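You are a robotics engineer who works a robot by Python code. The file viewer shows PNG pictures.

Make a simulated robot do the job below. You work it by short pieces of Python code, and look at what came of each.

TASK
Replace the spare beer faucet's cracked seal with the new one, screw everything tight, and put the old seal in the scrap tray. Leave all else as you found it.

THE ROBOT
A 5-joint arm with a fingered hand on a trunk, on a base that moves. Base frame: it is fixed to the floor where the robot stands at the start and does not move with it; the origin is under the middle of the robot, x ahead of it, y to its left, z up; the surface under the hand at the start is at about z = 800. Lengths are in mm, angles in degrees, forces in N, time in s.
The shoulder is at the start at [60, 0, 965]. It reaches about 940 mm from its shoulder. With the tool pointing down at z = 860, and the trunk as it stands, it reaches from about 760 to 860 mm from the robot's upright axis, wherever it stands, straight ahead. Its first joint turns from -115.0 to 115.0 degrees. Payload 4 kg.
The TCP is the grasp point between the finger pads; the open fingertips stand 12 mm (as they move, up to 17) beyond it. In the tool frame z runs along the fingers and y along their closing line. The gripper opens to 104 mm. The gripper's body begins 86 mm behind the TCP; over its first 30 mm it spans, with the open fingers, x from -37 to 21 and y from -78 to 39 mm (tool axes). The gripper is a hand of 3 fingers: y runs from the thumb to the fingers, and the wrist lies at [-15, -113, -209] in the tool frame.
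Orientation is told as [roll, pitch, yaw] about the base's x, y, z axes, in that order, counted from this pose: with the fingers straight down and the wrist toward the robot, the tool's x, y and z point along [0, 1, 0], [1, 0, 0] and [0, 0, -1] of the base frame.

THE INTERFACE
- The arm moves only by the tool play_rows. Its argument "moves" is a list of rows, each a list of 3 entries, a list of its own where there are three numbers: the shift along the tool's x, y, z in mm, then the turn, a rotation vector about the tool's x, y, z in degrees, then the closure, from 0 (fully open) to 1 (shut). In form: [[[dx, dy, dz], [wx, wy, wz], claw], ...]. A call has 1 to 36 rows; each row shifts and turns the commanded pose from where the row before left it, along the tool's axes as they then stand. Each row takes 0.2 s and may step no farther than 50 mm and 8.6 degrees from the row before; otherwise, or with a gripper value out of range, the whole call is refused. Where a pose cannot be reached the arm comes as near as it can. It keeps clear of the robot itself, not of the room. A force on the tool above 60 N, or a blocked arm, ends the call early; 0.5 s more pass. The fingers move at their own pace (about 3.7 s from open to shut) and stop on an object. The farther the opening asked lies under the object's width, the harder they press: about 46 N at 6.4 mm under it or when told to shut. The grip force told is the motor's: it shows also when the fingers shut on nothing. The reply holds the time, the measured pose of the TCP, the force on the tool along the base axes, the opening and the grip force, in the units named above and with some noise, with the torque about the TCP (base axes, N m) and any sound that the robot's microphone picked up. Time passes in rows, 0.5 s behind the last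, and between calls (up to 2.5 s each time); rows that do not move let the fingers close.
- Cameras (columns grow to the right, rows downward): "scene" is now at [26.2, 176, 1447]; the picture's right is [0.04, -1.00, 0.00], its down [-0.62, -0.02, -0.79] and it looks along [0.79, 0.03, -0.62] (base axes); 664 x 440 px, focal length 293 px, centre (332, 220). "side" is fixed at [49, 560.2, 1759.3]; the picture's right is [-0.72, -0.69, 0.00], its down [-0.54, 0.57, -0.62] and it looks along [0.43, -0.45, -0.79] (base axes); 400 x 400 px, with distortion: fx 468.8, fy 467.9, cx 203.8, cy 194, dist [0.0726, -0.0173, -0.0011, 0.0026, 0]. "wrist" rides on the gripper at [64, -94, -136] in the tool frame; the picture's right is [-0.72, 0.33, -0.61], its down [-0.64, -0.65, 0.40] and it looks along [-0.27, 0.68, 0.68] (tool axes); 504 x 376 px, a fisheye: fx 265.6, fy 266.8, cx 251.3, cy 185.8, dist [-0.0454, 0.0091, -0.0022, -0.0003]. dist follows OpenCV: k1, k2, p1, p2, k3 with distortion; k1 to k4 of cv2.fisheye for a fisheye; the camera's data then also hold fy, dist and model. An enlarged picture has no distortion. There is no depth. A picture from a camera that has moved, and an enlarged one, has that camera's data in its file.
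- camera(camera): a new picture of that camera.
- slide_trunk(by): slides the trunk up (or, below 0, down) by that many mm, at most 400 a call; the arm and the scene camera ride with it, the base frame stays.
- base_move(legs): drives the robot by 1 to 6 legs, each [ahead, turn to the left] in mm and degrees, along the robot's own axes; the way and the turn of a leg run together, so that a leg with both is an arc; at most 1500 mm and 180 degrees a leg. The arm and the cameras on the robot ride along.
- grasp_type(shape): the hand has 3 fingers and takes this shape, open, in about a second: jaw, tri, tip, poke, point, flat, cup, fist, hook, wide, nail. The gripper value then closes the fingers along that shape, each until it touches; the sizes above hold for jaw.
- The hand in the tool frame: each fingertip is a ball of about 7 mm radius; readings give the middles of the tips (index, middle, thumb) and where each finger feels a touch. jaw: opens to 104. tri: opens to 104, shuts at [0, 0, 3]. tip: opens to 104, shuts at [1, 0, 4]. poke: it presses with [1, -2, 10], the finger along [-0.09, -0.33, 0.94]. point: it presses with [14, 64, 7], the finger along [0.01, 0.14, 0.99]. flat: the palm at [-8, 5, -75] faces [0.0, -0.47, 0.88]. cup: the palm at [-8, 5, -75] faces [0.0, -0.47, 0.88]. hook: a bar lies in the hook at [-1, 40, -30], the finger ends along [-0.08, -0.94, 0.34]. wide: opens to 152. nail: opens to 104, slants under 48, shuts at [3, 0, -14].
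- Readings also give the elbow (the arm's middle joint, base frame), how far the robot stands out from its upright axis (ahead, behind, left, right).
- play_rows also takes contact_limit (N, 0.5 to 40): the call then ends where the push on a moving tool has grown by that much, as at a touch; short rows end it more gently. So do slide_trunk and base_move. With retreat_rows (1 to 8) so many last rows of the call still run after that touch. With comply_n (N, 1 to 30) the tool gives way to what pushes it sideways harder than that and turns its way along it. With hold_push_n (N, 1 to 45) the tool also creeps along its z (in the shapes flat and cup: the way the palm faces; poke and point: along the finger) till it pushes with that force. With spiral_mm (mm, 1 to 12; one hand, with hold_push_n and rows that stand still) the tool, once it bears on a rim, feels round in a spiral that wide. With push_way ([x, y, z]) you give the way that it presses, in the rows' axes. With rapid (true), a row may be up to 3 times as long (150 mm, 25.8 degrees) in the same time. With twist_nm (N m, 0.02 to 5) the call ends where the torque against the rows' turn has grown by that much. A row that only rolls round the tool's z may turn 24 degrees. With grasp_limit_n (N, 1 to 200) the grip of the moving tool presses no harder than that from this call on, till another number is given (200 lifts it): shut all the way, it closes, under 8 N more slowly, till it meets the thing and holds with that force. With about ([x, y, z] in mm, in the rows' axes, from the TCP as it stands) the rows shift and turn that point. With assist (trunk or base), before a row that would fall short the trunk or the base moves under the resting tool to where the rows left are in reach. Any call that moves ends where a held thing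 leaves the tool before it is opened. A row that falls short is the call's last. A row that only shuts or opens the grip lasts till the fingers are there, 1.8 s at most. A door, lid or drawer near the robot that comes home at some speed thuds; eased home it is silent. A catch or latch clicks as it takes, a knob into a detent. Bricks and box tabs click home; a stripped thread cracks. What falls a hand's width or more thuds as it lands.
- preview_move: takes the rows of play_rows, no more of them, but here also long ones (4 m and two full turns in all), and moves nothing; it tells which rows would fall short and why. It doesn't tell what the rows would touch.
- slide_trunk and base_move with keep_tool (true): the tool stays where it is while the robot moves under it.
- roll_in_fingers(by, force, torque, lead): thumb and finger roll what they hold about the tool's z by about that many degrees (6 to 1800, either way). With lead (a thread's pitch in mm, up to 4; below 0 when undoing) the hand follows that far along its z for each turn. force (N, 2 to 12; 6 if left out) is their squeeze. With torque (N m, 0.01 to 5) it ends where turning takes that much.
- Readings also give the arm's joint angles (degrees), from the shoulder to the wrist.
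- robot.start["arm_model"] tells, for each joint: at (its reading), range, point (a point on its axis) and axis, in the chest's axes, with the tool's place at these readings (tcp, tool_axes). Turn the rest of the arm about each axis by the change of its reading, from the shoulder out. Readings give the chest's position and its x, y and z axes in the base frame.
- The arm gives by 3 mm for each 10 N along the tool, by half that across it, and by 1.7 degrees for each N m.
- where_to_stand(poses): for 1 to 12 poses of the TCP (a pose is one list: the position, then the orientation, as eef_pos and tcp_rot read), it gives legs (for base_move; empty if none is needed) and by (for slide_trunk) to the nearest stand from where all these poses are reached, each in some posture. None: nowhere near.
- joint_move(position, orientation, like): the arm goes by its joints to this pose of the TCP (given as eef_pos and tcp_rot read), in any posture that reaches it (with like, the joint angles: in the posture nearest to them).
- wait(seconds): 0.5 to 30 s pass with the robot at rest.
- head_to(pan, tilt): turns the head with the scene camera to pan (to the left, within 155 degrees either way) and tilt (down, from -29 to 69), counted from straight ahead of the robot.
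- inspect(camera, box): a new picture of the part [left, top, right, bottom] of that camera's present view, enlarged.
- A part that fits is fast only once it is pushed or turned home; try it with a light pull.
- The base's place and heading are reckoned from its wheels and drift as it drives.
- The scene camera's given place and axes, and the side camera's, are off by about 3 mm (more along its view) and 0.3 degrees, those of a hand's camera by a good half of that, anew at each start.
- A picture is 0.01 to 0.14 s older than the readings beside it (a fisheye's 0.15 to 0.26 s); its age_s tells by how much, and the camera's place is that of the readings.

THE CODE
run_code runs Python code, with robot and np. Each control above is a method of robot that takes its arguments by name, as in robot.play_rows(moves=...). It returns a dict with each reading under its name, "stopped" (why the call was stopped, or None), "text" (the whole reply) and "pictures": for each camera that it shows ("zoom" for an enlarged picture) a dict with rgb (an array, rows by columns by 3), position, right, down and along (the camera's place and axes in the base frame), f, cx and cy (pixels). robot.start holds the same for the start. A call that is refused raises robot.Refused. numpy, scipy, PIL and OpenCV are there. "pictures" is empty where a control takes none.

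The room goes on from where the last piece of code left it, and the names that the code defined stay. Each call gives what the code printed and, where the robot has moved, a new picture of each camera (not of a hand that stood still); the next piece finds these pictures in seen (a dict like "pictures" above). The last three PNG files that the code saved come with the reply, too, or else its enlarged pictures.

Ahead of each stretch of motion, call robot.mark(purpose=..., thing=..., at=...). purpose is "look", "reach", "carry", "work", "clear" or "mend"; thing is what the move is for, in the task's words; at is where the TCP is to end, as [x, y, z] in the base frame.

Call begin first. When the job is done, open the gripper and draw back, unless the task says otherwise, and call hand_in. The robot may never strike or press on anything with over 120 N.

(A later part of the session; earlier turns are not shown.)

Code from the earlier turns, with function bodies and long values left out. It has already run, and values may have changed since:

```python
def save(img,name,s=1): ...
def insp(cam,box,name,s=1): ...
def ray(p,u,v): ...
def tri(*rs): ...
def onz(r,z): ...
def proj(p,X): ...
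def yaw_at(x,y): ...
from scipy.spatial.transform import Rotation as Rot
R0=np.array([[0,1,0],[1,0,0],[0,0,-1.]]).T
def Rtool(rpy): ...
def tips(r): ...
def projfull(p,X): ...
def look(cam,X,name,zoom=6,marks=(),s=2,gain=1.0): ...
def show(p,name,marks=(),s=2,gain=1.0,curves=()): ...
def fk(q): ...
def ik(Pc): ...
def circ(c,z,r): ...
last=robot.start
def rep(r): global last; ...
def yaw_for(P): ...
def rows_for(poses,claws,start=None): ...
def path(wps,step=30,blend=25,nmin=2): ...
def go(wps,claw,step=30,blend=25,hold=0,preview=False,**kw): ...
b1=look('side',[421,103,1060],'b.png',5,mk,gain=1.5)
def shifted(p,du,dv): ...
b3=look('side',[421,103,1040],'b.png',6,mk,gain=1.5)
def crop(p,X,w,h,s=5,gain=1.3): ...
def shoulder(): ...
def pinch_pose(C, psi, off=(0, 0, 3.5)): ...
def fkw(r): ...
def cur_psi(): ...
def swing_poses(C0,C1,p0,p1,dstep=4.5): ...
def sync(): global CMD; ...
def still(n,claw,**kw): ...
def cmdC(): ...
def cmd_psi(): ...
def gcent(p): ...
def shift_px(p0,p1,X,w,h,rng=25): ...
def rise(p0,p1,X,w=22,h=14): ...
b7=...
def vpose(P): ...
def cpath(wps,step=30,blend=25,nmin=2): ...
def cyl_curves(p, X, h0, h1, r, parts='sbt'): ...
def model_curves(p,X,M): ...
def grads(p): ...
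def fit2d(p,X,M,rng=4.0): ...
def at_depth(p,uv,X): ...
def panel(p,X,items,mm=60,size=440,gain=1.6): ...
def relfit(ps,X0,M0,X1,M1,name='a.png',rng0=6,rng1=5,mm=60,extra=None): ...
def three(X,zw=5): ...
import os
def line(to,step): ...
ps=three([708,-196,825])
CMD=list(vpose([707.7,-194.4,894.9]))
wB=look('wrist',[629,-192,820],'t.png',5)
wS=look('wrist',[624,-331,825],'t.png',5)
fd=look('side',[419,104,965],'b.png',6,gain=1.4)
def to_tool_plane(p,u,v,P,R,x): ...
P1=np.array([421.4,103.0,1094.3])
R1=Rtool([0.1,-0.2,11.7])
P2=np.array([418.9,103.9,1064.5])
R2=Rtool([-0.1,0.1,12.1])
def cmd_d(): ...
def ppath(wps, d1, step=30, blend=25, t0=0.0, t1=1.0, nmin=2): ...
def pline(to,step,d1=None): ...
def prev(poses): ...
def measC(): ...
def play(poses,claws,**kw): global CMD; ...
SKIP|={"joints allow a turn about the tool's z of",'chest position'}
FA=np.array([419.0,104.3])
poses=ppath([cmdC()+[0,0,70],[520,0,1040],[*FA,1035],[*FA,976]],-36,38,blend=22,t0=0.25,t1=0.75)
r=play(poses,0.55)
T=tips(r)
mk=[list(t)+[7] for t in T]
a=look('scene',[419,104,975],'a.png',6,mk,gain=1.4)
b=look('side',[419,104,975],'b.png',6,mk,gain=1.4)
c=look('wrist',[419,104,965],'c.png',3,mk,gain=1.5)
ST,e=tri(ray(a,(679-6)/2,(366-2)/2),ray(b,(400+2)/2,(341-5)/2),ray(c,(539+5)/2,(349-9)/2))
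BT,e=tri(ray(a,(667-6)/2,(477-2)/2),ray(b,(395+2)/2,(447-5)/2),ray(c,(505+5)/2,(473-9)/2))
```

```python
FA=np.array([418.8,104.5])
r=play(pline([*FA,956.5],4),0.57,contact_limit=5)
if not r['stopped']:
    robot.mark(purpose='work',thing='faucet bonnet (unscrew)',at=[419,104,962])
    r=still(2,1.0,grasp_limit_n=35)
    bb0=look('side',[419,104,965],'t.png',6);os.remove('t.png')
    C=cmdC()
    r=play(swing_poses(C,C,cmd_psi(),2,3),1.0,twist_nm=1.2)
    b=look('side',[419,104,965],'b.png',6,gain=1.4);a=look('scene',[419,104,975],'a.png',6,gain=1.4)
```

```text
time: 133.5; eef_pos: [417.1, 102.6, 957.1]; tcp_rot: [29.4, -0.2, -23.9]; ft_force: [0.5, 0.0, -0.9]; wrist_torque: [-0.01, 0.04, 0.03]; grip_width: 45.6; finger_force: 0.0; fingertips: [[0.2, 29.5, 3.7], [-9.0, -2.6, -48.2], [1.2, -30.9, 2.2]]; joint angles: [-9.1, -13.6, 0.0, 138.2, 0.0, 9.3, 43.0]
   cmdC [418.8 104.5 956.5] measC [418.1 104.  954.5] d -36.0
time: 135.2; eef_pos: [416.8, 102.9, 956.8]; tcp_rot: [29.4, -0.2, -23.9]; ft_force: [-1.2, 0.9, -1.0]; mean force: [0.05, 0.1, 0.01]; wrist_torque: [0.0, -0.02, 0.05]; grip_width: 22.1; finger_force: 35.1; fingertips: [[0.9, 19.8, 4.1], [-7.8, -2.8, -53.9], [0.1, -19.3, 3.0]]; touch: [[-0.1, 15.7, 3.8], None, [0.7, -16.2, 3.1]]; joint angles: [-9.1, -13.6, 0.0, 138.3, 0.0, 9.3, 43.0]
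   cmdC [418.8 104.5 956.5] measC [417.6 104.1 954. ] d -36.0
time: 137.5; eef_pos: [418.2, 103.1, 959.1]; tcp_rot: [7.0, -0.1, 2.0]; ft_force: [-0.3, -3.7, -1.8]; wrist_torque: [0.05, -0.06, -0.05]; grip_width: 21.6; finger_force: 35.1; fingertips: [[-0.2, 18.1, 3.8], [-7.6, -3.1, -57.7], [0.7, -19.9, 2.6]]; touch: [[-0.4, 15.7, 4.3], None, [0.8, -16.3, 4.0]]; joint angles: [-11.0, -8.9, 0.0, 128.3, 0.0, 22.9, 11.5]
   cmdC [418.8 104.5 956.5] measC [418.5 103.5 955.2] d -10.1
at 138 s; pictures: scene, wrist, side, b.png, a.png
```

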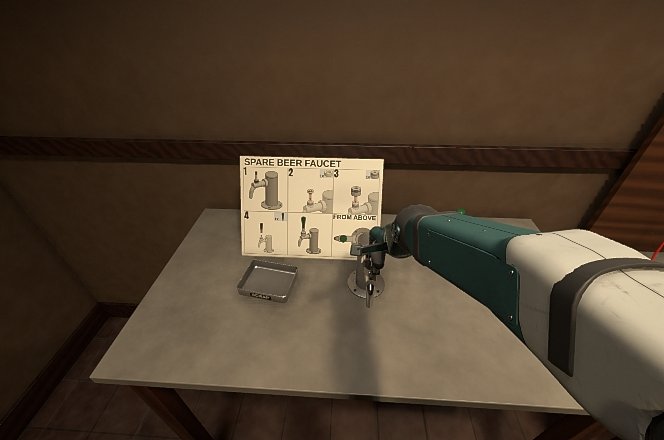

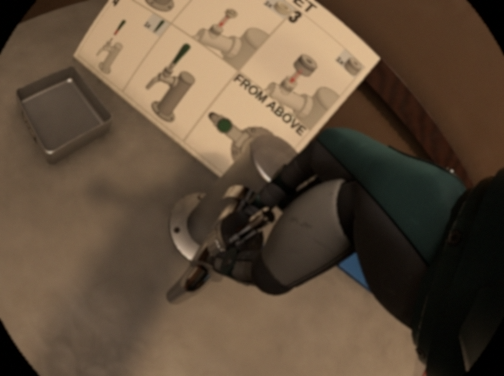

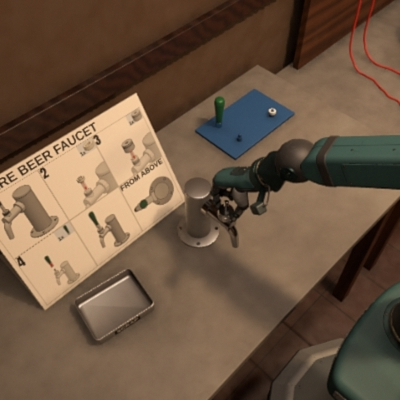

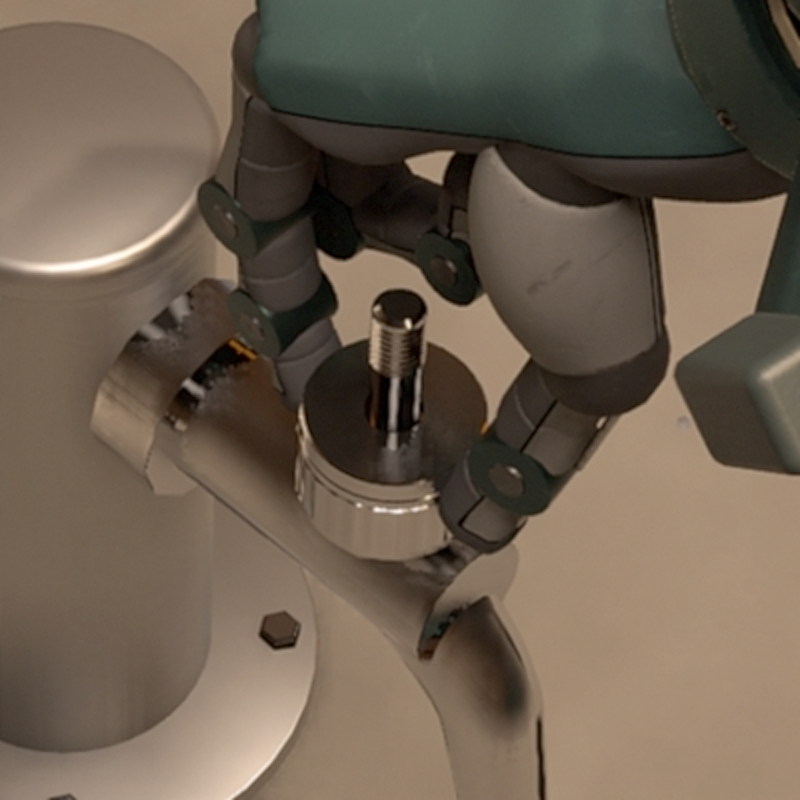

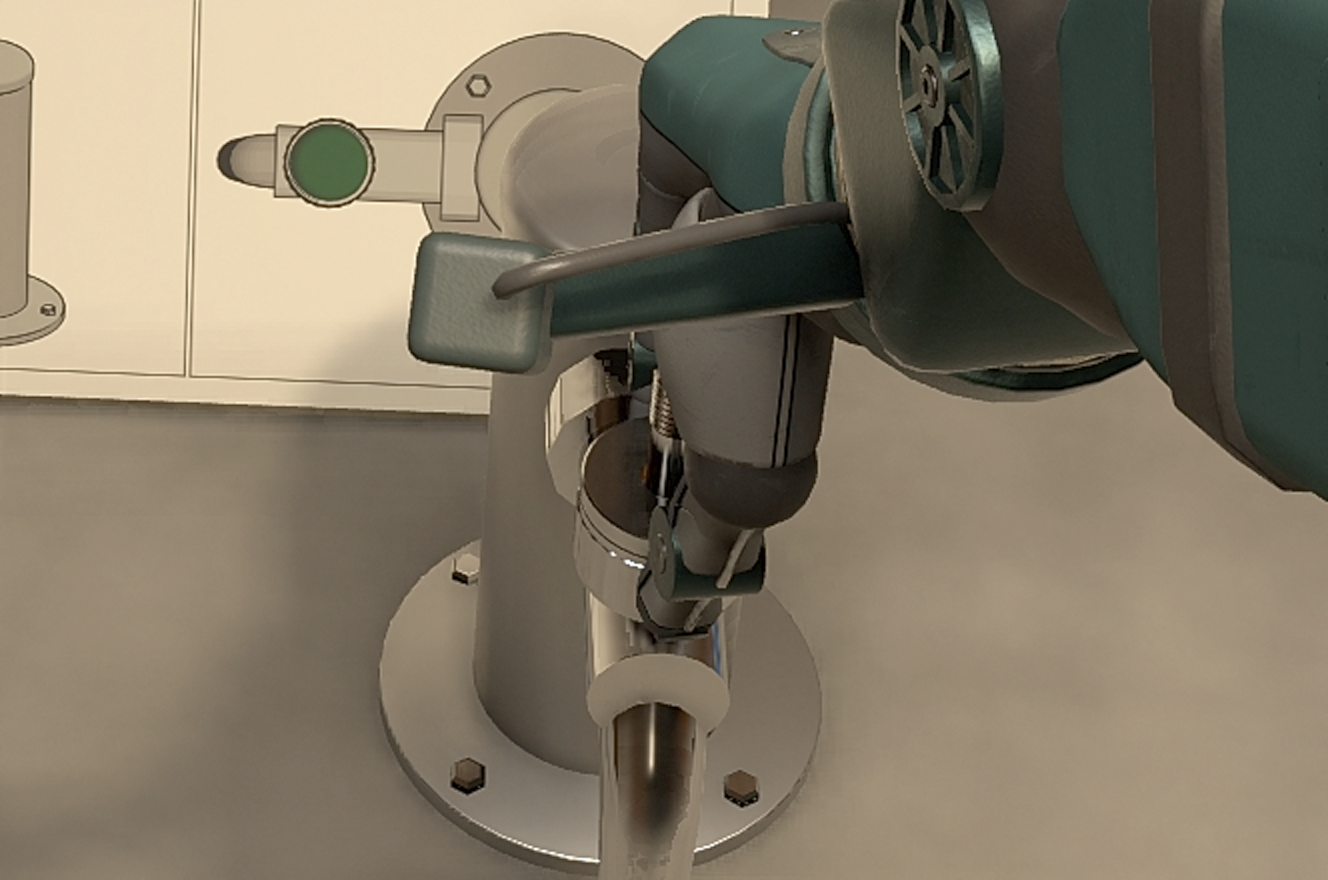

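```python
r=play(pline([418.8,103.9,957.5],4),0.64,grasp_limit_n=8)
r=rep(robot.roll_in_fingers(by=-400,force=6));print(measC())
XB=[409,114,958]
b=look('side',[419,104,965],'b.png',6,gain=1.4);a=look('scene',[419,104,975],'a.png',6,gain=1.4)
MBON=[(-22,0,16.6,'lb'),(0,0,16.1,'t')]
def zfit(p,X,M,rng=4):
    u,s=fit2d(p,X,M,rng);g=proj(p,np.array(X)+[0,0,1])-proj(p,X);d=u-proj(p,X);dz=d@g/(g@g)
    k=p['f']/((np.array(X)-p['position'])@p['along'])
    return round(float(X[2]+dz),2),((d-dz*g)/k).round(2),round(s,3)
print(zfit(fd,[420.3,103.3,960],MBON),zfit(b,[420.3,103.3,962],MBON,2))
print(rise(bb0,b,[418,117,950],12,22))
```

```text
time: 138.2; eef_pos: [418.4, 103.9, 960.3]; tcp_rot: [7.0, 0.0, 2.0]; ft_force: [-0.3, 0.7, 0.0]; wrist_torque: [-0.04, -0.04, 0.0]; grip_width: 30.4; finger_force: 0.0; fingertips: [[-0.3, 23.3, 3.6], [-7.6, -3.1, -57.7], [0.4, -24.0, 2.2]]; joint angles: [-11.0, -9.0, 0.0, 128.2, 0.0, 23.1, 11.4]
   cmdC [418.8 103.9 957.5] measC [418.4 104.1 956.4] d -10.0
time: 164.9; eef_pos: [418.6, 102.4, 959.9]; tcp_rot: [6.9, 0.0, 1.9]; ft_force: [-0.8, -0.8, -0.5]; mean force: [1.25, 0.56, 0.06]; wrist_torque: [0.0, 0.05, -0.01]; grip_width: 34.7; finger_force: 0.1; fingertips: [[1.0, 24.9, 5.0], [-8.9, -2.5, -49.8], [0.1, -25.9, 3.3]]; joint angles: [-10.9, -9.0, 0.0, 128.2, 0.0, 23.2, 11.4]; fingers rolled: -397.0; strokes: 12
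[418.5 102.9 956.1]
(959.16, array([-0.08, -0.  ]), np.float64(0.498)) (961.38, array([-0.07, -0.  ]), np.float64(0.589))
(2.56, array([-0.8, -0. ]), 0.96)
at 165 s; pictures: scene, wrist, side, b.png, a.png
```

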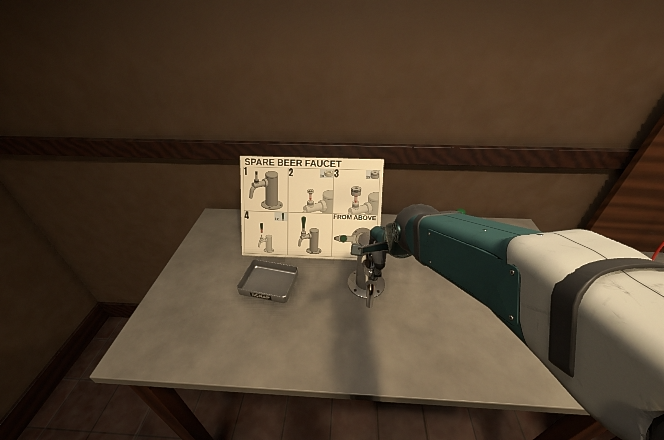

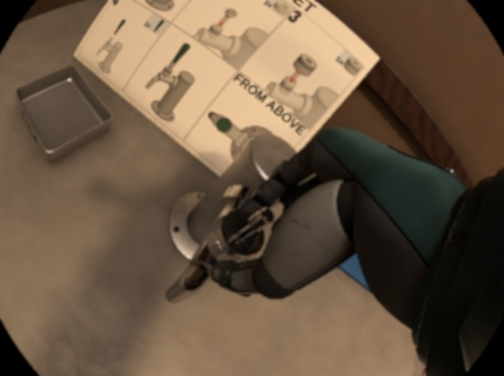

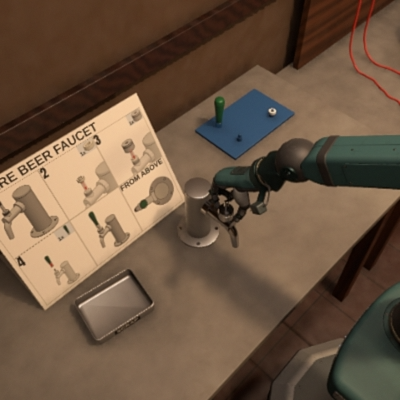

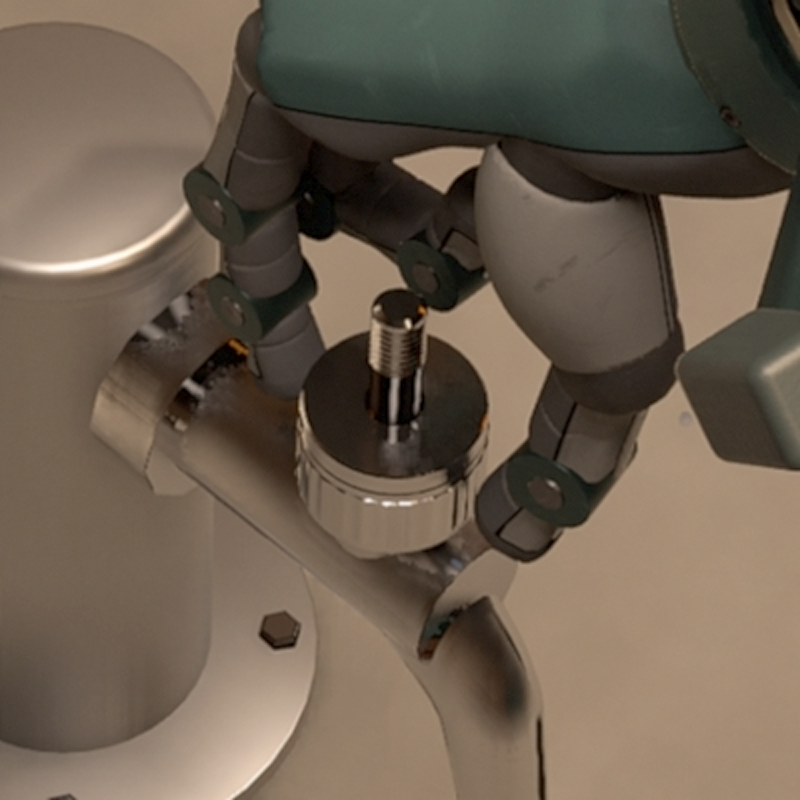

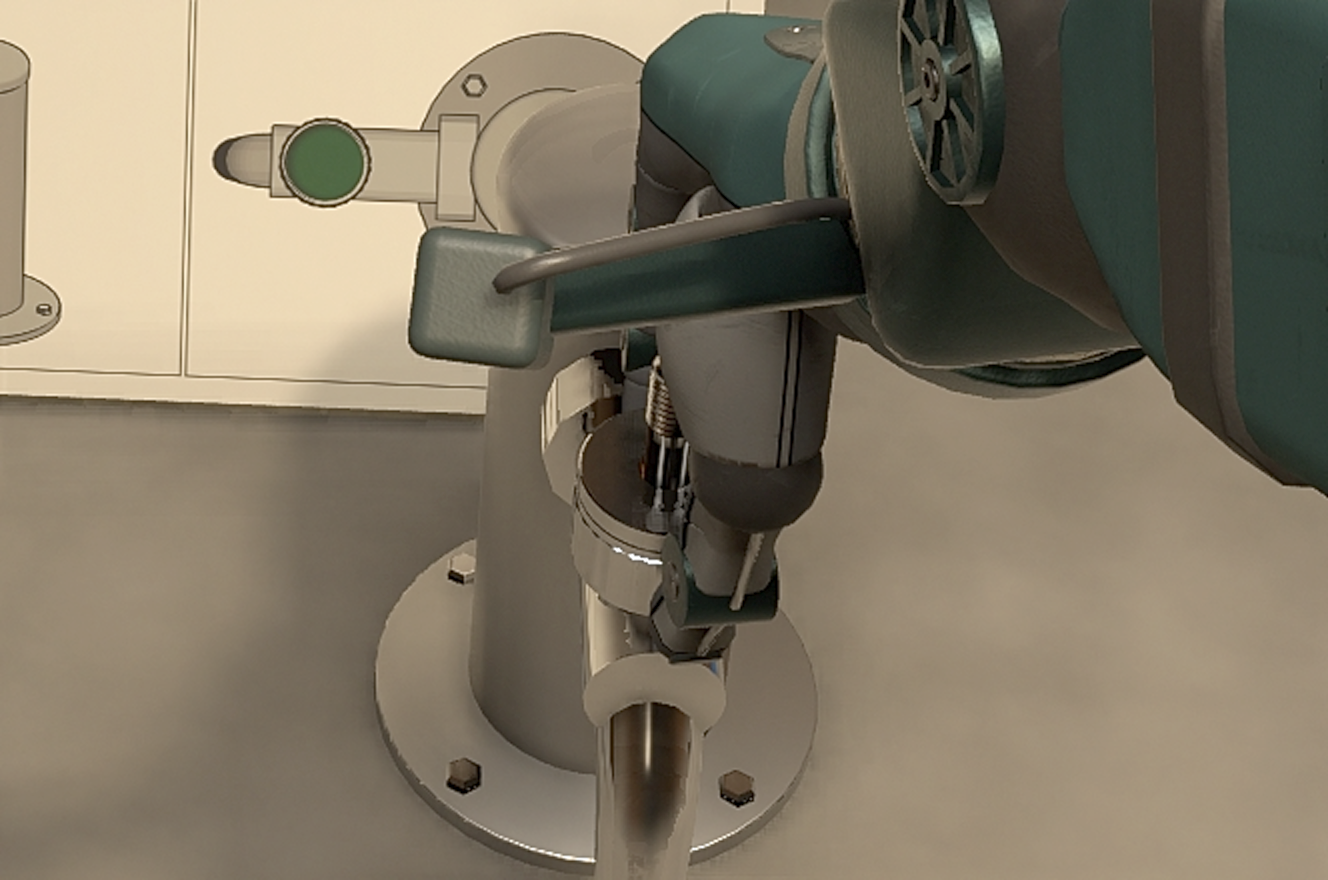

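```python
zb=961.38
for i in range(2):
    r=play(pline(cmdC()+[0.2,0.3,2.2],4),0.66)
    r=rep(robot.roll_in_fingers(by=-400,force=6));print(measC())
    b=look('side',[419,104,965],'b.png',6,gain=1.4)
    z=zfit(b,[420.3,103.3,zb+1.5],MBON,1.6);print(z)
    dz=z[0]-zb;zb=z[0]
    if r['stopped'] or dz<1.6 or abs(z[1][0])>0.25: break
a=look('scene',[419,104,975],'a.png',6,gain=1.4)
```

```text
time: 165.5; eef_pos: [418.4, 103.4, 961.9]; tcp_rot: [6.9, 0.0, 1.9]; ft_force: [0.3, 0.0, 1.0]; wrist_torque: [-0.03, -0.03, 0.0]; grip_width: 36.9; finger_force: 0.1; fingertips: [[-0.3, 25.1, 3.9], [-8.9, -4.6, -47.5], [0.1, -25.9, 3.3]]; joint angles: [-10.9, -9.2, 0.0, 128.0, 0.0, 23.6, 11.4]
   cmdC [419.  104.2 959.7] measC [418.3 103.4 958.2] d -10.0
time: 192.2; eef_pos: [418.4, 103.6, 962.1]; tcp_rot: [6.9, 0.0, 1.9]; ft_force: [0.6, 0.0, 0.7]; mean force: [-0.05, -0.12, 0.16]; wrist_torque: [0.02, -0.01, -0.03]; grip_width: 37.9; finger_force: 0.0; fingertips: [[-0.2, 27.2, 3.9], [-8.8, -3.2, -46.3], [-1.2, -26.3, 2.9]]; joint angles: [-10.9, -9.2, 0.0, 128.0, 0.0, 23.6, 11.4]; fingers rolled: -397.0; strokes: 12
[418.3 103.4 958.3]
(963.55, array([-0.07, -0.  ]), np.float64(0.595))
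time: 192.8; eef_pos: [418.4, 103.4, 963.3]; tcp_rot: [6.9, 0.0, 1.9]; ft_force: [-0.2, -0.2, 0.0]; wrist_torque: [0.03, 0.01, 0.0]; grip_width: 37.0; finger_force: 0.0; fingertips: [[0.0, 24.8, 4.1], [-9.3, -3.5, -47.6], [-0.3, -26.2, 2.8]]; joint angles: [-11.0, -9.3, 0.0, 127.8, 0.0, 23.9, 11.4]
   cmdC [419.2 104.5 961.9] measC [418.2 103.7 959.7] d -10.0
time: 217.7; eef_pos: [417.8, 102.5, 965.0]; tcp_rot: [6.9, 0.0, 1.9]; ft_force: [-0.3, -0.4, -0.7]; mean force: [0.71, -0.38, 0.07]; wrist_torque: [0.01, -0.03, -0.02]; grip_width: 38.4; finger_force: 0.1; fingertips: [[0.3, 25.9, 4.1], [-7.9, -3.3, -51.0], [-0.7, -27.4, 2.7]]; joint angles: [-10.9, -9.4, 0.0, 127.6, 0.0, 24.1, 11.4]; fingers rolled: -398.0; strokes: 11
[418.3 103.  961.5]
(964.21, array([0.23, 0.01]), np.float64(0.587))
at 218 s; pictures: scene, wrist, side, b.png, a.png
```

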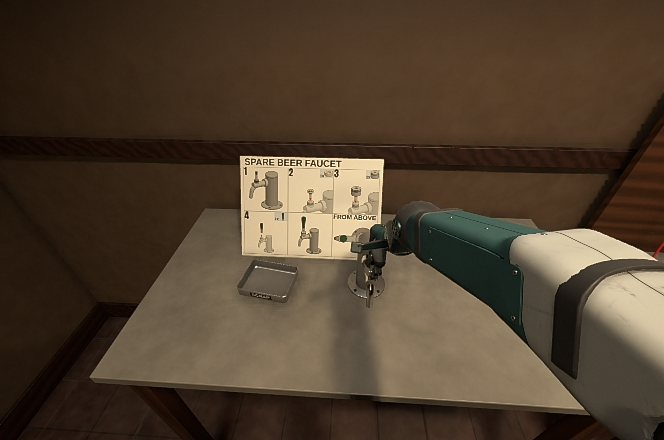

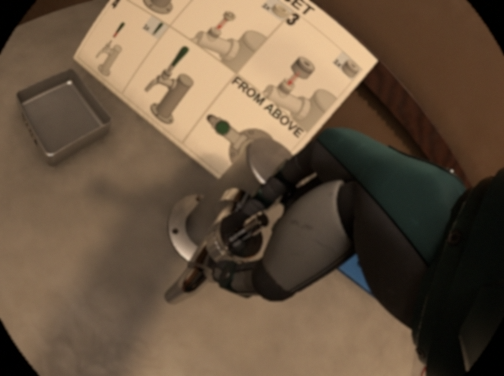

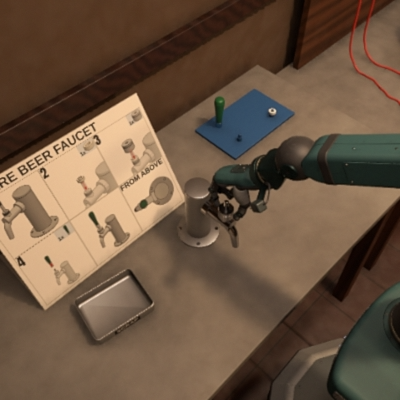

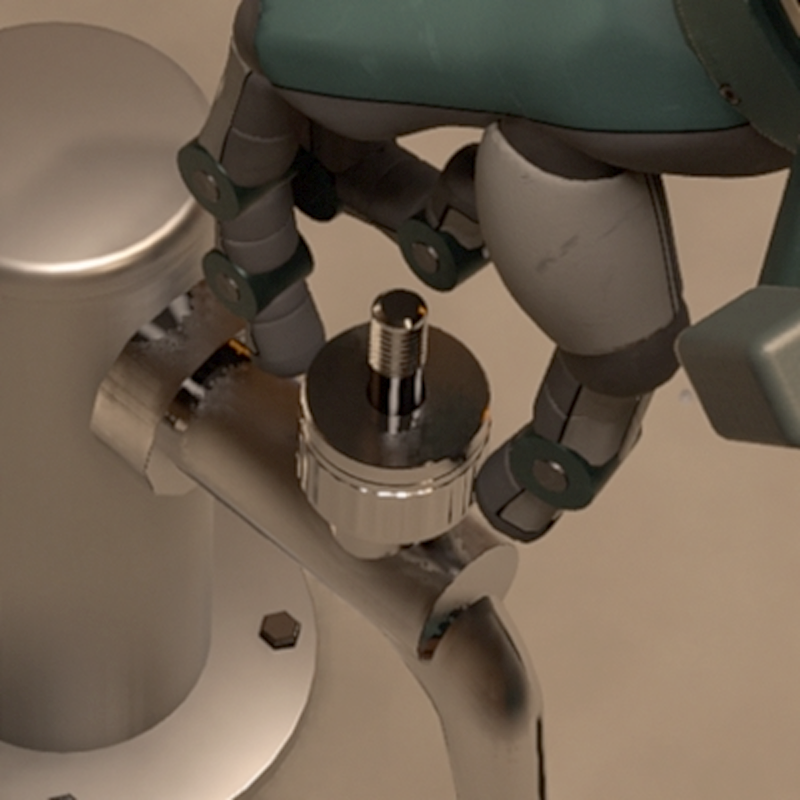

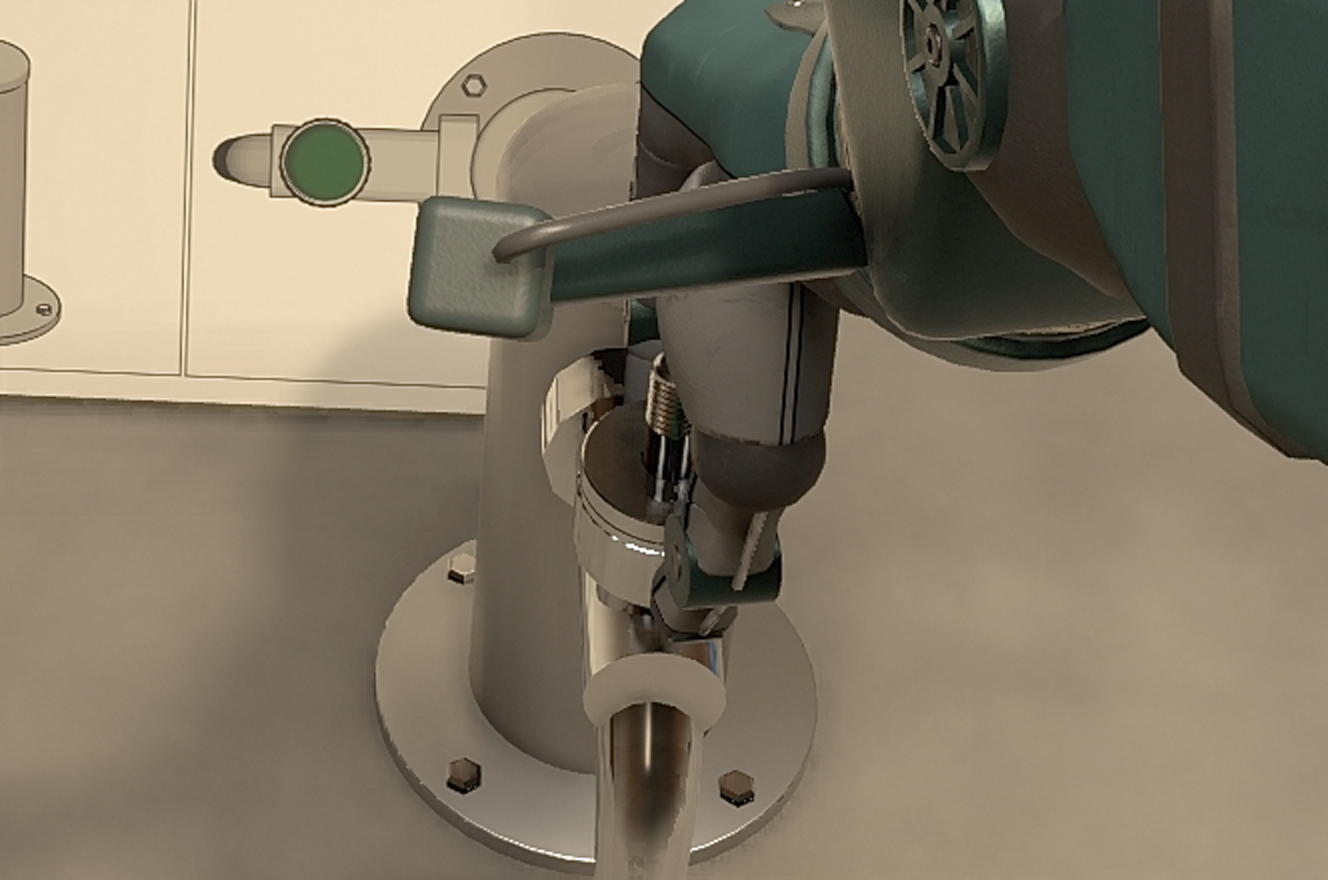

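```python
from scipy.optimize import brentq
def bpose(C,b):
    y=yaw_for(C);psi=brentq(lambda s:pinch_pose(C,s)[2]-b,y-45,y+45);return pinch_pose(C,psi)[:2]
def cmd_b(): return Rot.from_matrix(CMD[1]@R0.T).as_euler('xyz',degrees=True)[0]
def bline(to,step):
    a=cmdC();to=np.array(to,float);n=max(1,int(np.ceil(np.linalg.norm(to-a)/step)));b=cmd_b()
    return [bpose(a+(to-a)*t,b) for t in np.arange(1,n+1)/n]
def bpath(wps,step=30,blend=25,b1=None,t0=0.,t1=1.,nmin=2):
    sv=last['eef_pos'];last['eef_pos']=cmdC().tolist();P=path(wps,step,blend,nmin);last['eef_pos']=sv
    b0=cmd_b();b1=b0 if b1 is None else b1;t=np.clip((np.arange(1,len(P)+1)/len(P)-t0)/(t1-t0),0,1)
    return [bpose(p,b0+(b1-b0)*k) for p,k in zip(P,t)]
def ok(poses):
    t=robot.preview_move(moves=rows_for(poses,[1]*len(poses),start=CMD))['text']
    assert t.startswith('every row'),t
    return poses
robot.mark(purpose='carry',thing='faucet bonnet',at=[628,-192,826])
r=still(2,1.0,grasp_limit_n=10);BON_GRIP=(cmdC(),measC())
bg=three([419,104,965],4)
r=play(ok(bline(cmdC()+[0,0,57],4.5)),1.0,contact_limit=6)
a=look('scene',[419,104,985],'a.png',6,gain=1.4);b=look('side',[419,104,985],'b.png',6,gain=1.4);c=look('wrist',[419,104,990],'c.png',4,gain=1.5);os.remove('t.png')
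```

```text
time: 219.2; eef_pos: [417.9, 102.6, 964.8]; tcp_rot: [6.9, 0.0, 1.9]; ft_force: [-0.4, 1.0, -0.1]; mean force: [-0.06, -0.03, -0.11]; wrist_torque: [0.0, 0.03, 0.0]; grip_width: 29.0; finger_force: 10.2; fingertips: [[0.5, 20.1, 3.8], [-9.5, -4.3, -54.0], [0.4, -22.1, 3.0]]; touch: [[1.0, 15.8, 3.9], None, [-1.8, -15.5, 2.3]]; joint angles: [-10.9, -9.3, 0.0, 127.6, 0.0, 24.1, 11.4]
   cmdC [419.2 104.5 961.9] measC [418.4 103.1 961.1] d -10.0
time: 222.3; eef_pos: [418.9, 102.9, 1023.4]; tcp_rot: [6.9, 0.0, 1.9]; ft_force: [-0.1, -0.3, -0.5]; wrist_torque: [0.01, 0.01, -0.01]; grip_width: 28.8; finger_force: 9.7; fingertips: [[0.5, 20.1, 3.8], [-9.0, -2.8, -58.0], [0.4, -22.1, 3.0]]; touch: [[1.0, 15.0, 4.0], None, [0.5, -15.8, 3.3]]; joint angles: [-10.9, -12.3, 0.0, 120.6, 0.0, 34.0, 11.4]
   cmdC [ 419.2  104.5 1018.9] measC [ 419.4  103.3 1019.4] d -10.0
at 222 s; pictures: scene, wrist, side, a.png, b.png, c.png
```

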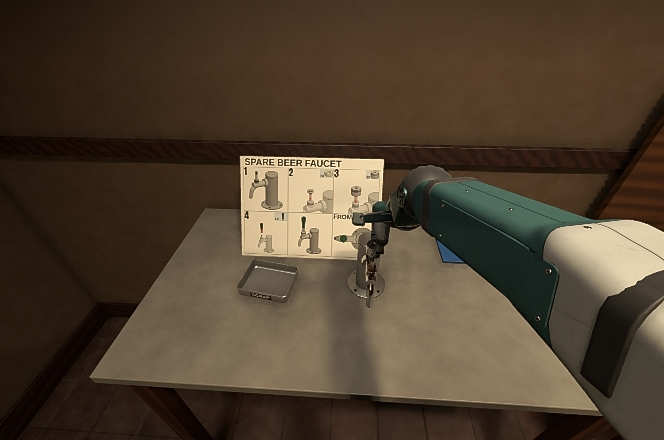

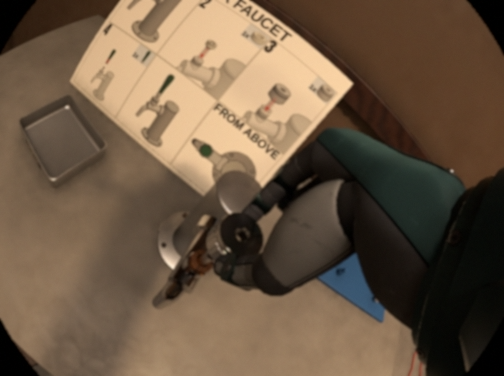

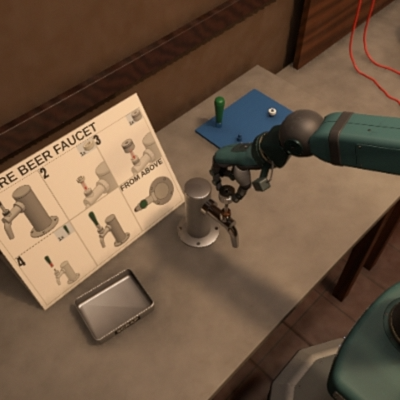

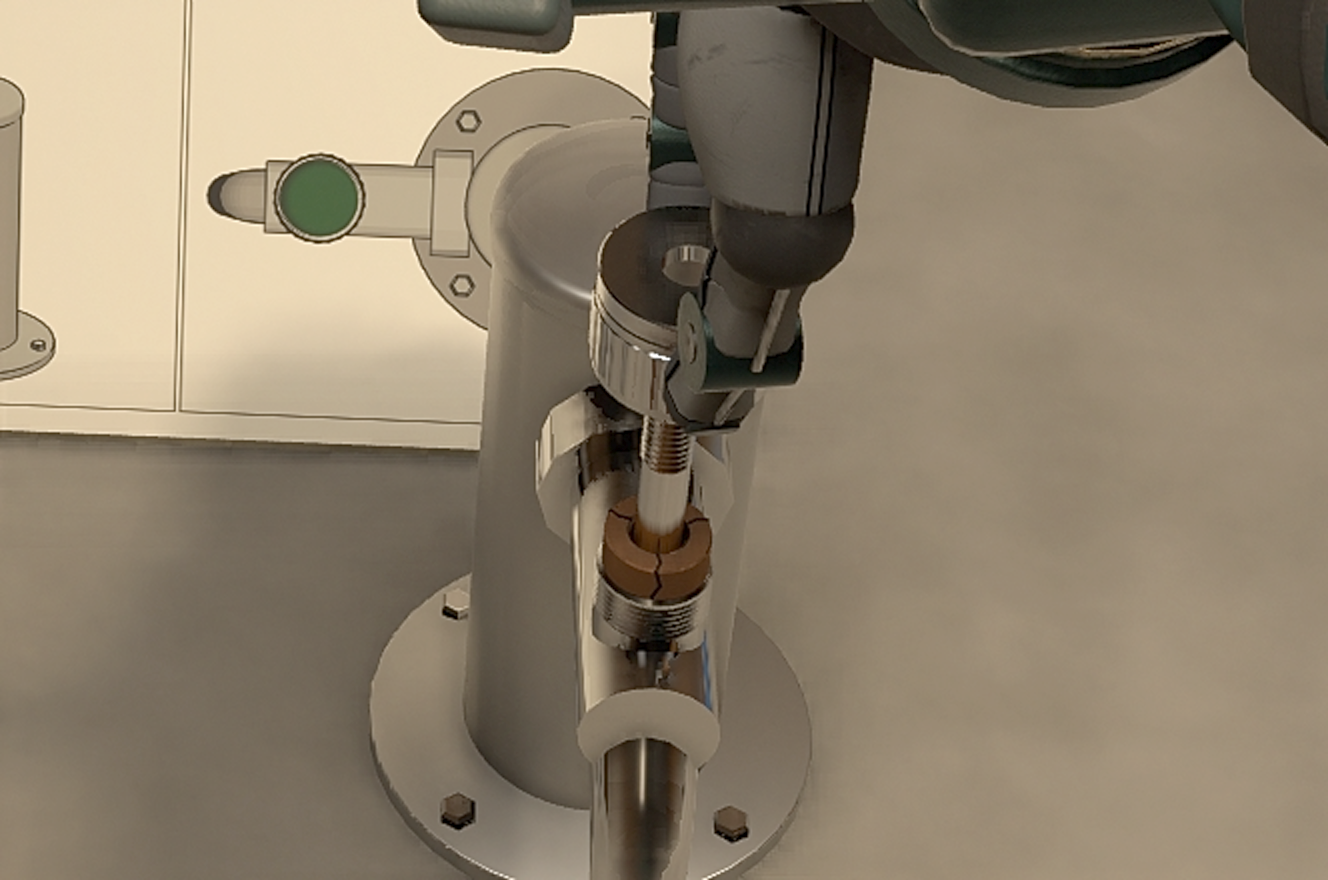

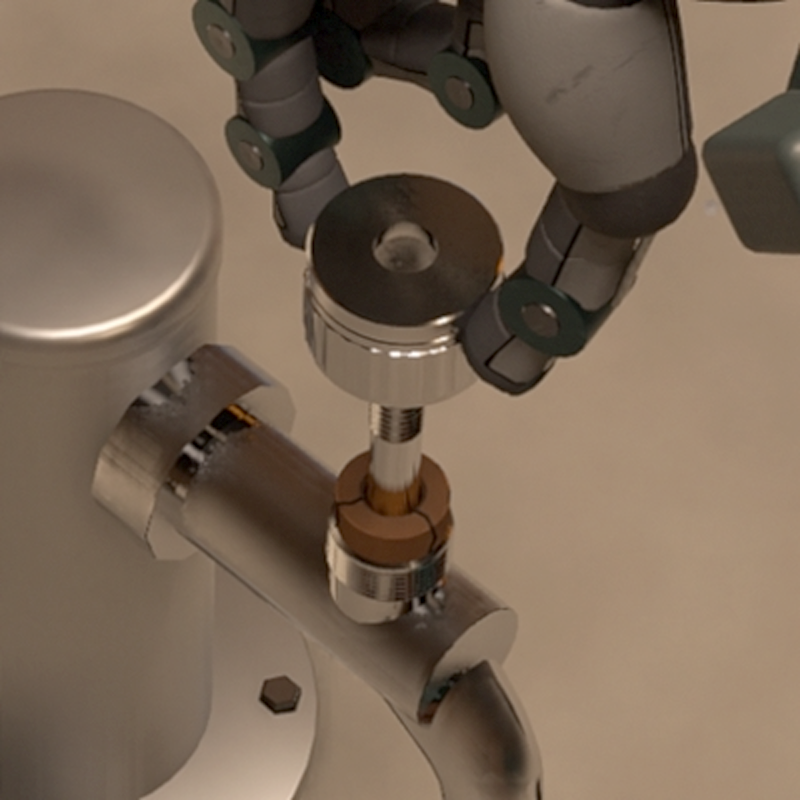

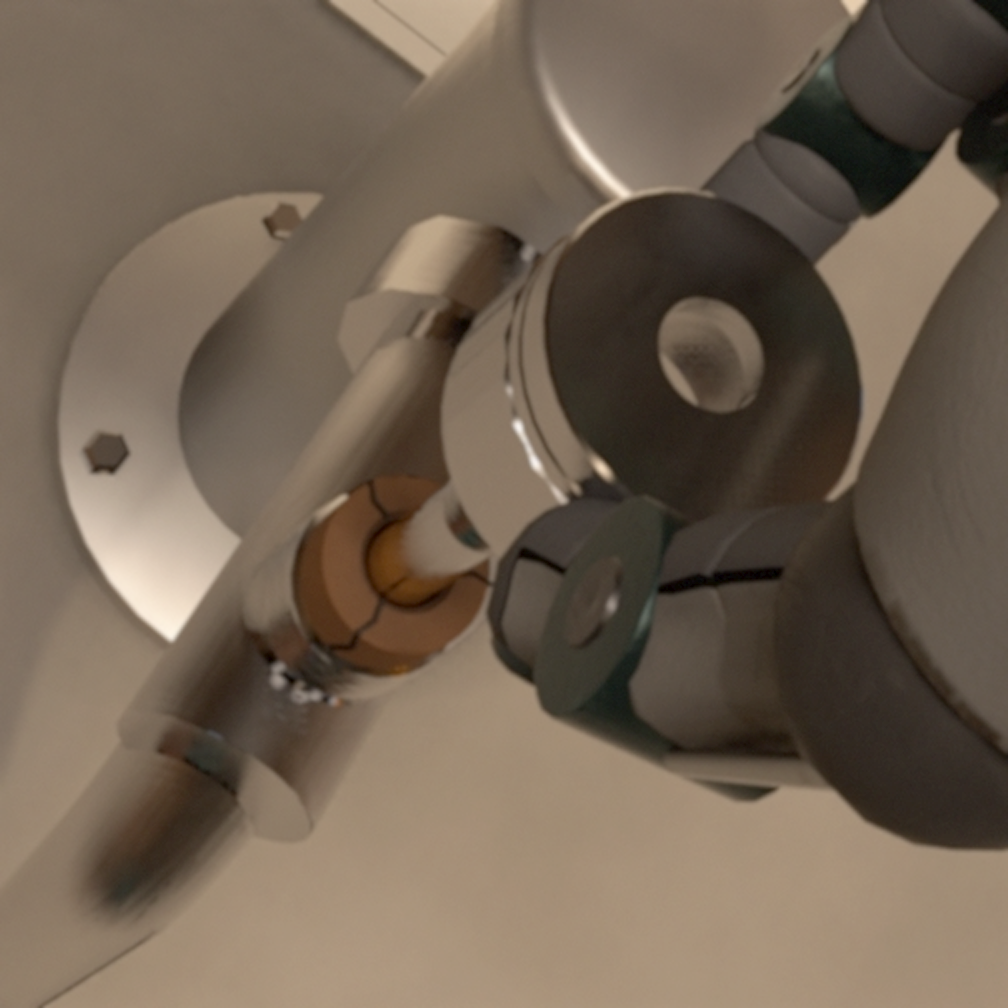

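```python
BON_LIFT=[a,b,c]
r=play(ok(bpath([cmdC()+[20,-36,12],[622,-258,905],[622,-258,831]],38,blend=25)),1.0)
r=play(ok(bline(cmdC()+[0,0,-14],2)),1.0,contact_limit=3)
BON_REST=(cmdC(),measC())
b=look('side',[622,-258,830],'b.png',6,gain=1.4);c=look('wrist',[622,-258,820],'c.png',3,gain=1.5)
fs=look('scene',[419,104,965],'t.png',6);fd2=look('side',[419,104,965],'t.png',6);os.remove('t.png')
MSTEM=[(-14,-1,4.75,'sf'),(0,0,3.8,'tf')]
MSEAL=[(-8,0,10.3,'sbt')]
o=relfit([fs,fd2],np.array([420,103.5,991]),MSTEM,[420,103.5,957],MSEAL,mm=80,rng0=4,rng1=3)
```

```text
time: 226.7; eef_pos: [620.8, -257.7, 834.7]; tcp_rot: [6.8, 0.0, -33.3]; ft_force: [-0.3, -0.7, -1.9]; wrist_torque: [0.0, -0.02, -0.02]; grip_width: 28.8; finger_force: 10.3; fingertips: [[0.5, 20.1, 3.8], [-8.9, -2.3, -59.2], [-0.8, -21.8, 2.7]]; touch: [[-0.5, 15.5, 4.2], None, [0.2, -16.0, 2.0]]; joint angles: [24.3, 38.2, 0.0, 85.8, 0.0, 18.5, 11.2]
   cmdC [ 622. -258.  831.] measC [ 621.6 -257.1  831.1] d -9.7
stopped: stopped in row 7: the force on the tool changed by as much as was asked; the commanded pose now lies on the row's line, as far along as the tool got; time: 228.5; eef_pos: [621.5, -259.1, 827.5]; tcp_rot: [6.8, -0.1, -33.3]; ft_force: [-0.7, -1.3, 0.2]; wrist_torque: [-0.02, -0.04, -0.03]; grip_width: 28.9; finger_force: 9.8; fingertips: [[0.5, 20.1, 3.8], [-8.9, -2.3, -59.2], [-0.1, -21.4, 1.8]]; touch: [[0.1, 15.7, 4.4], None, [-0.7, -16.0, 1.9]]; joint angles: [24.4, 39.0, 0.0, 85.7, 0.0, 17.7, 11.1]; stopped in row 7: the force on the tool changed by as much as was asked; the commanded pose now lies on the row's line, as far along as the tool got
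   cmdC [ 622. -258.  824.] measC [ 622.3 -258.7  824.1] d -9.7
ref [421.5 102.  986.6] [0.9, 0.9] [np.float64(0.564), np.float64(0.484)]
rel [ -0.6   0.7 -31.3] [1.8, 1.8] [np.float64(0.495), np.float64(0.488)]
at 228 s; pictures: scene, wrist, side, b.png, c.png, a.png
```

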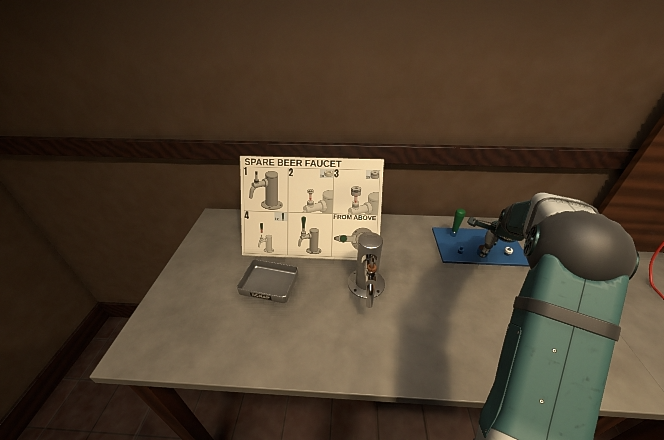

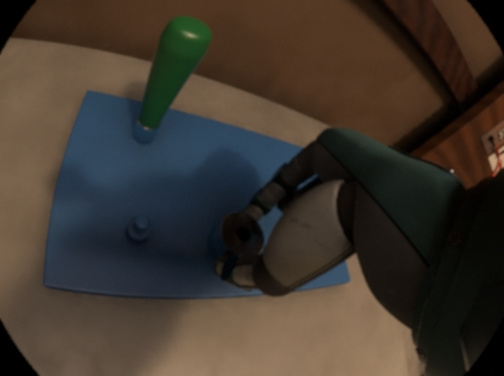

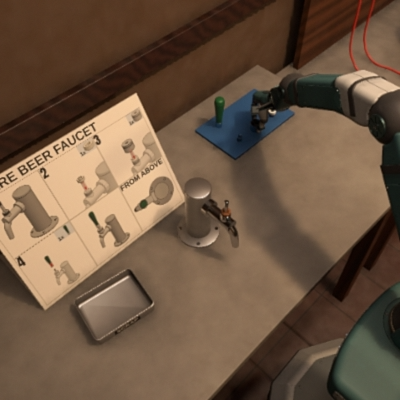

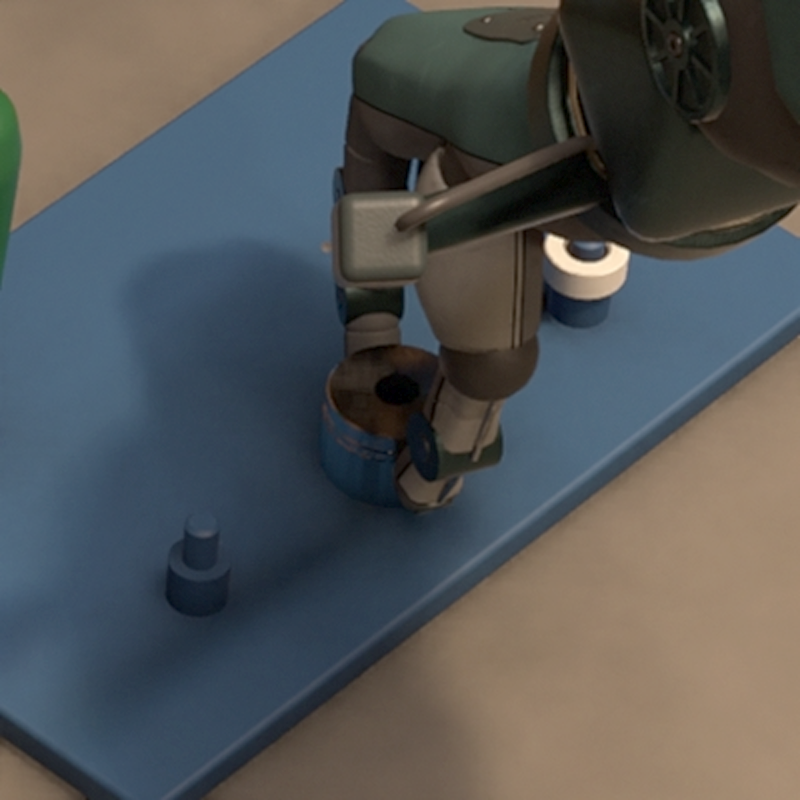

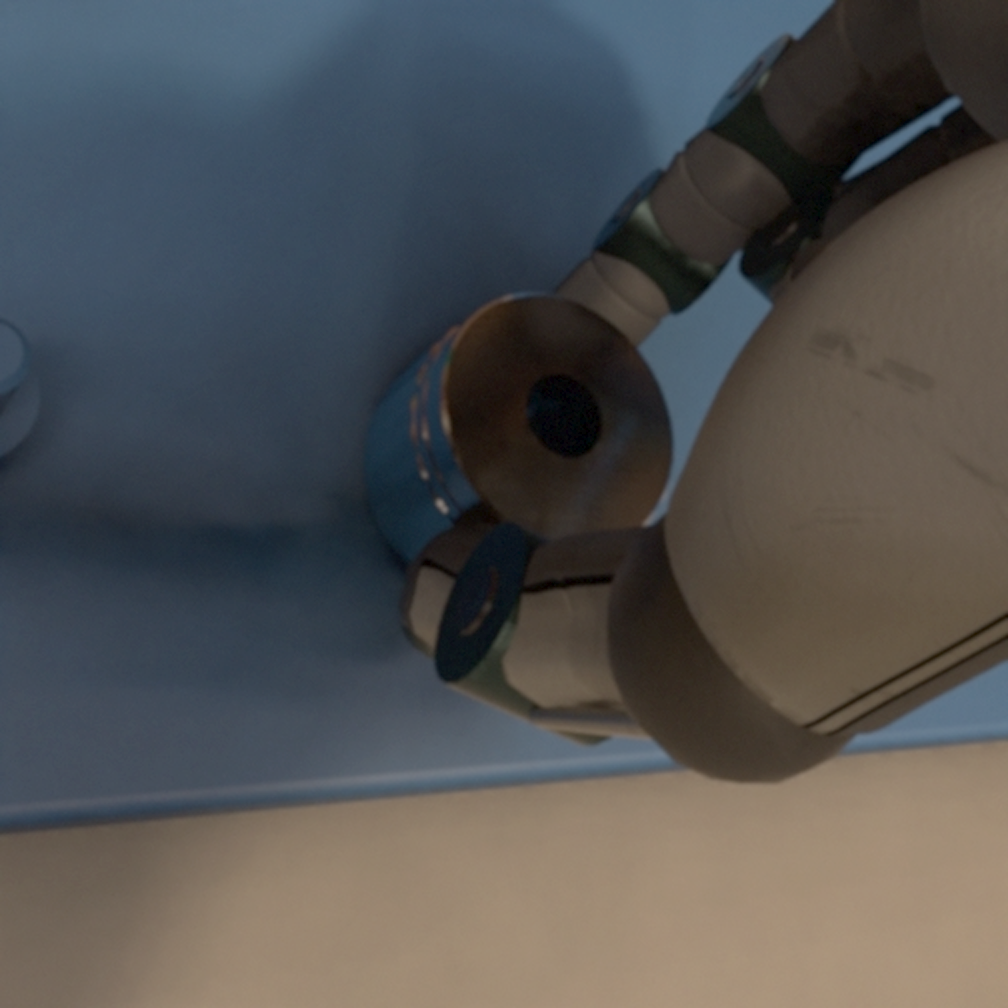

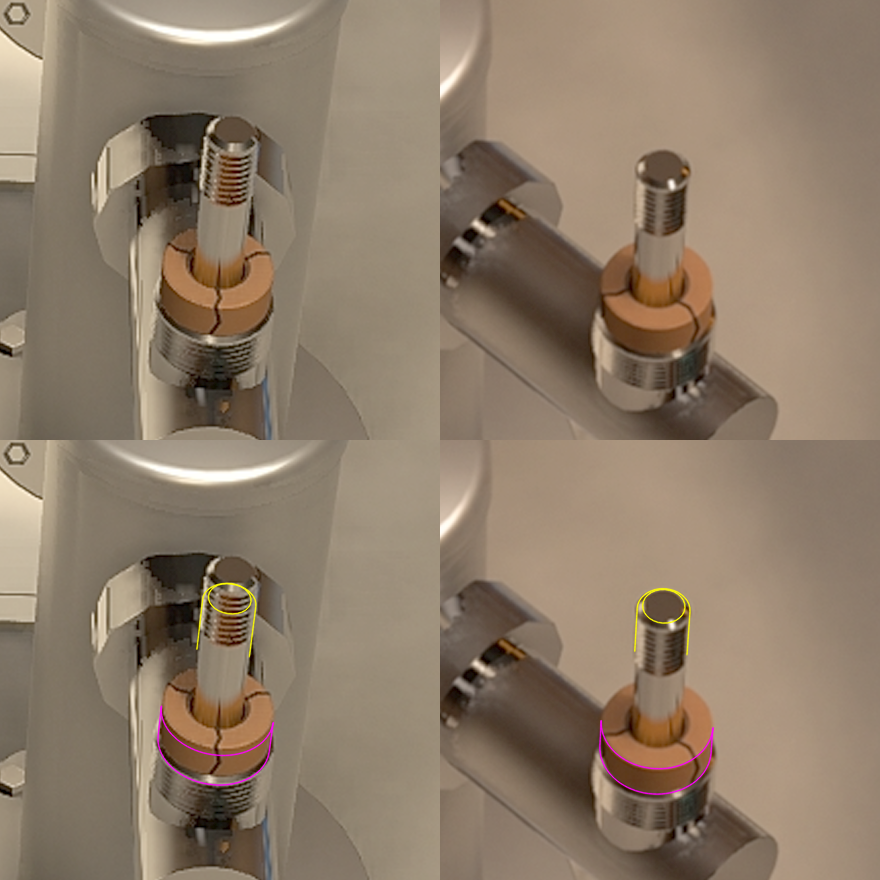

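```python
MSEAL=[(-8,0,10.0,'sbt')]
print(zfit(fd2,[420.3,103.3,989],MSTEM,2),zfit(fd2,[420.3,103.3,955],MSEAL+[(0,0,10,'f')],2))
sS=look('scene',[624,-331,825],'t.png',6);os.remove('t.png')
robot.mark(purpose='clear',thing='faucet bonnet',at=[622,-258,880])
r=still(1,0.57)
robot.mark(purpose='reach',thing='cracked old seal',at=[419,104,960])
poses=ok(bpath([cmdC()+[0,0,90],[470,10,1030],[419.1,104.6,1025],[419.1,104.6,975]],38,blend=22,b1=9))
r=play(poses,[0.57]*5+[0.68]*(len(poses)-5))
r=play(ok(bline([419.3,104.6,957.5],3.5)),0.68,contact_limit=4)
T=tips(r);mk=[list(t)+[7] for t in T]
a=look('scene',[419,104,965],'a.png',6,mk,gain=1.4);b=look('side',[419,104,965],'b.png',6,mk,gain=1.4);c=look('wrist',[419,104,960],'c.png',4,mk,gain=1.5)
```

```text
(990.36, array([-0.05, -0.  ]), np.float64(0.488)) (954.6, array([0.04, 0.  ]), np.float64(0.441))
time: 229.8; eef_pos: [621.6, -258.9, 827.2]; tcp_rot: [6.8, -0.1, -33.3]; ft_force: [-0.4, -0.2, -0.1]; mean force: [0.05, -0.13, 0.48]; wrist_torque: [-0.02, 0.0, 0.05]; grip_width: 45.5; finger_force: 0.0; fingertips: [[0.2, 30.2, 3.7], [-8.8, -3.7, -47.5], [-1.2, -29.4, 2.5]]; joint angles: [24.4, 39.0, 0.0, 85.7, 0.0, 17.8, 11.1]
   cmdC [ 622. -258.  824.] measC [ 622.3 -258.5  823.8] d -9.7
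time: 234.8; eef_pos: [418.2, 101.9, 977.6]; tcp_rot: [8.6, -0.2, -0.6]; ft_force: [-0.3, 0.2, -0.1]; wrist_torque: [-0.02, -0.01, -0.02]; grip_width: 31.8; finger_force: 0.1; fingertips: [[0.2, 24.2, 3.4], [-9.4, -3.7, -47.5], [-0.2, -25.0, 1.9]]; joint angles: [-10.6, -10.6, 0.0, 127.0, 0.0, 25.6, 14.2]
   cmdC [419.1 104.6 975. ] measC [418.1 102.3 973.5] d -12.9
time: 236.6; eef_pos: [417.2, 102.0, 959.1]; tcp_rot: [8.9, -0.2, -0.8]; ft_force: [-0.1, -1.2, 0.2]; wrist_torque: [-0.02, -0.01, 0.04]; grip_width: 31.8; finger_force: 0.1; fingertips: [[0.2, 24.2, 3.4], [-9.4, -3.7, -47.5], [-0.2, -25.0, 1.9]]; joint angles: [-10.7, -9.5, 0.0, 129.0, 0.0, 22.5, 14.3]
   cmdC [419.3 104.6 957.5] measC [417.2 102.7 955.5] d -12.9
at 237 s; pictures: scene, wrist, side, a.png, b.png, c.png
```

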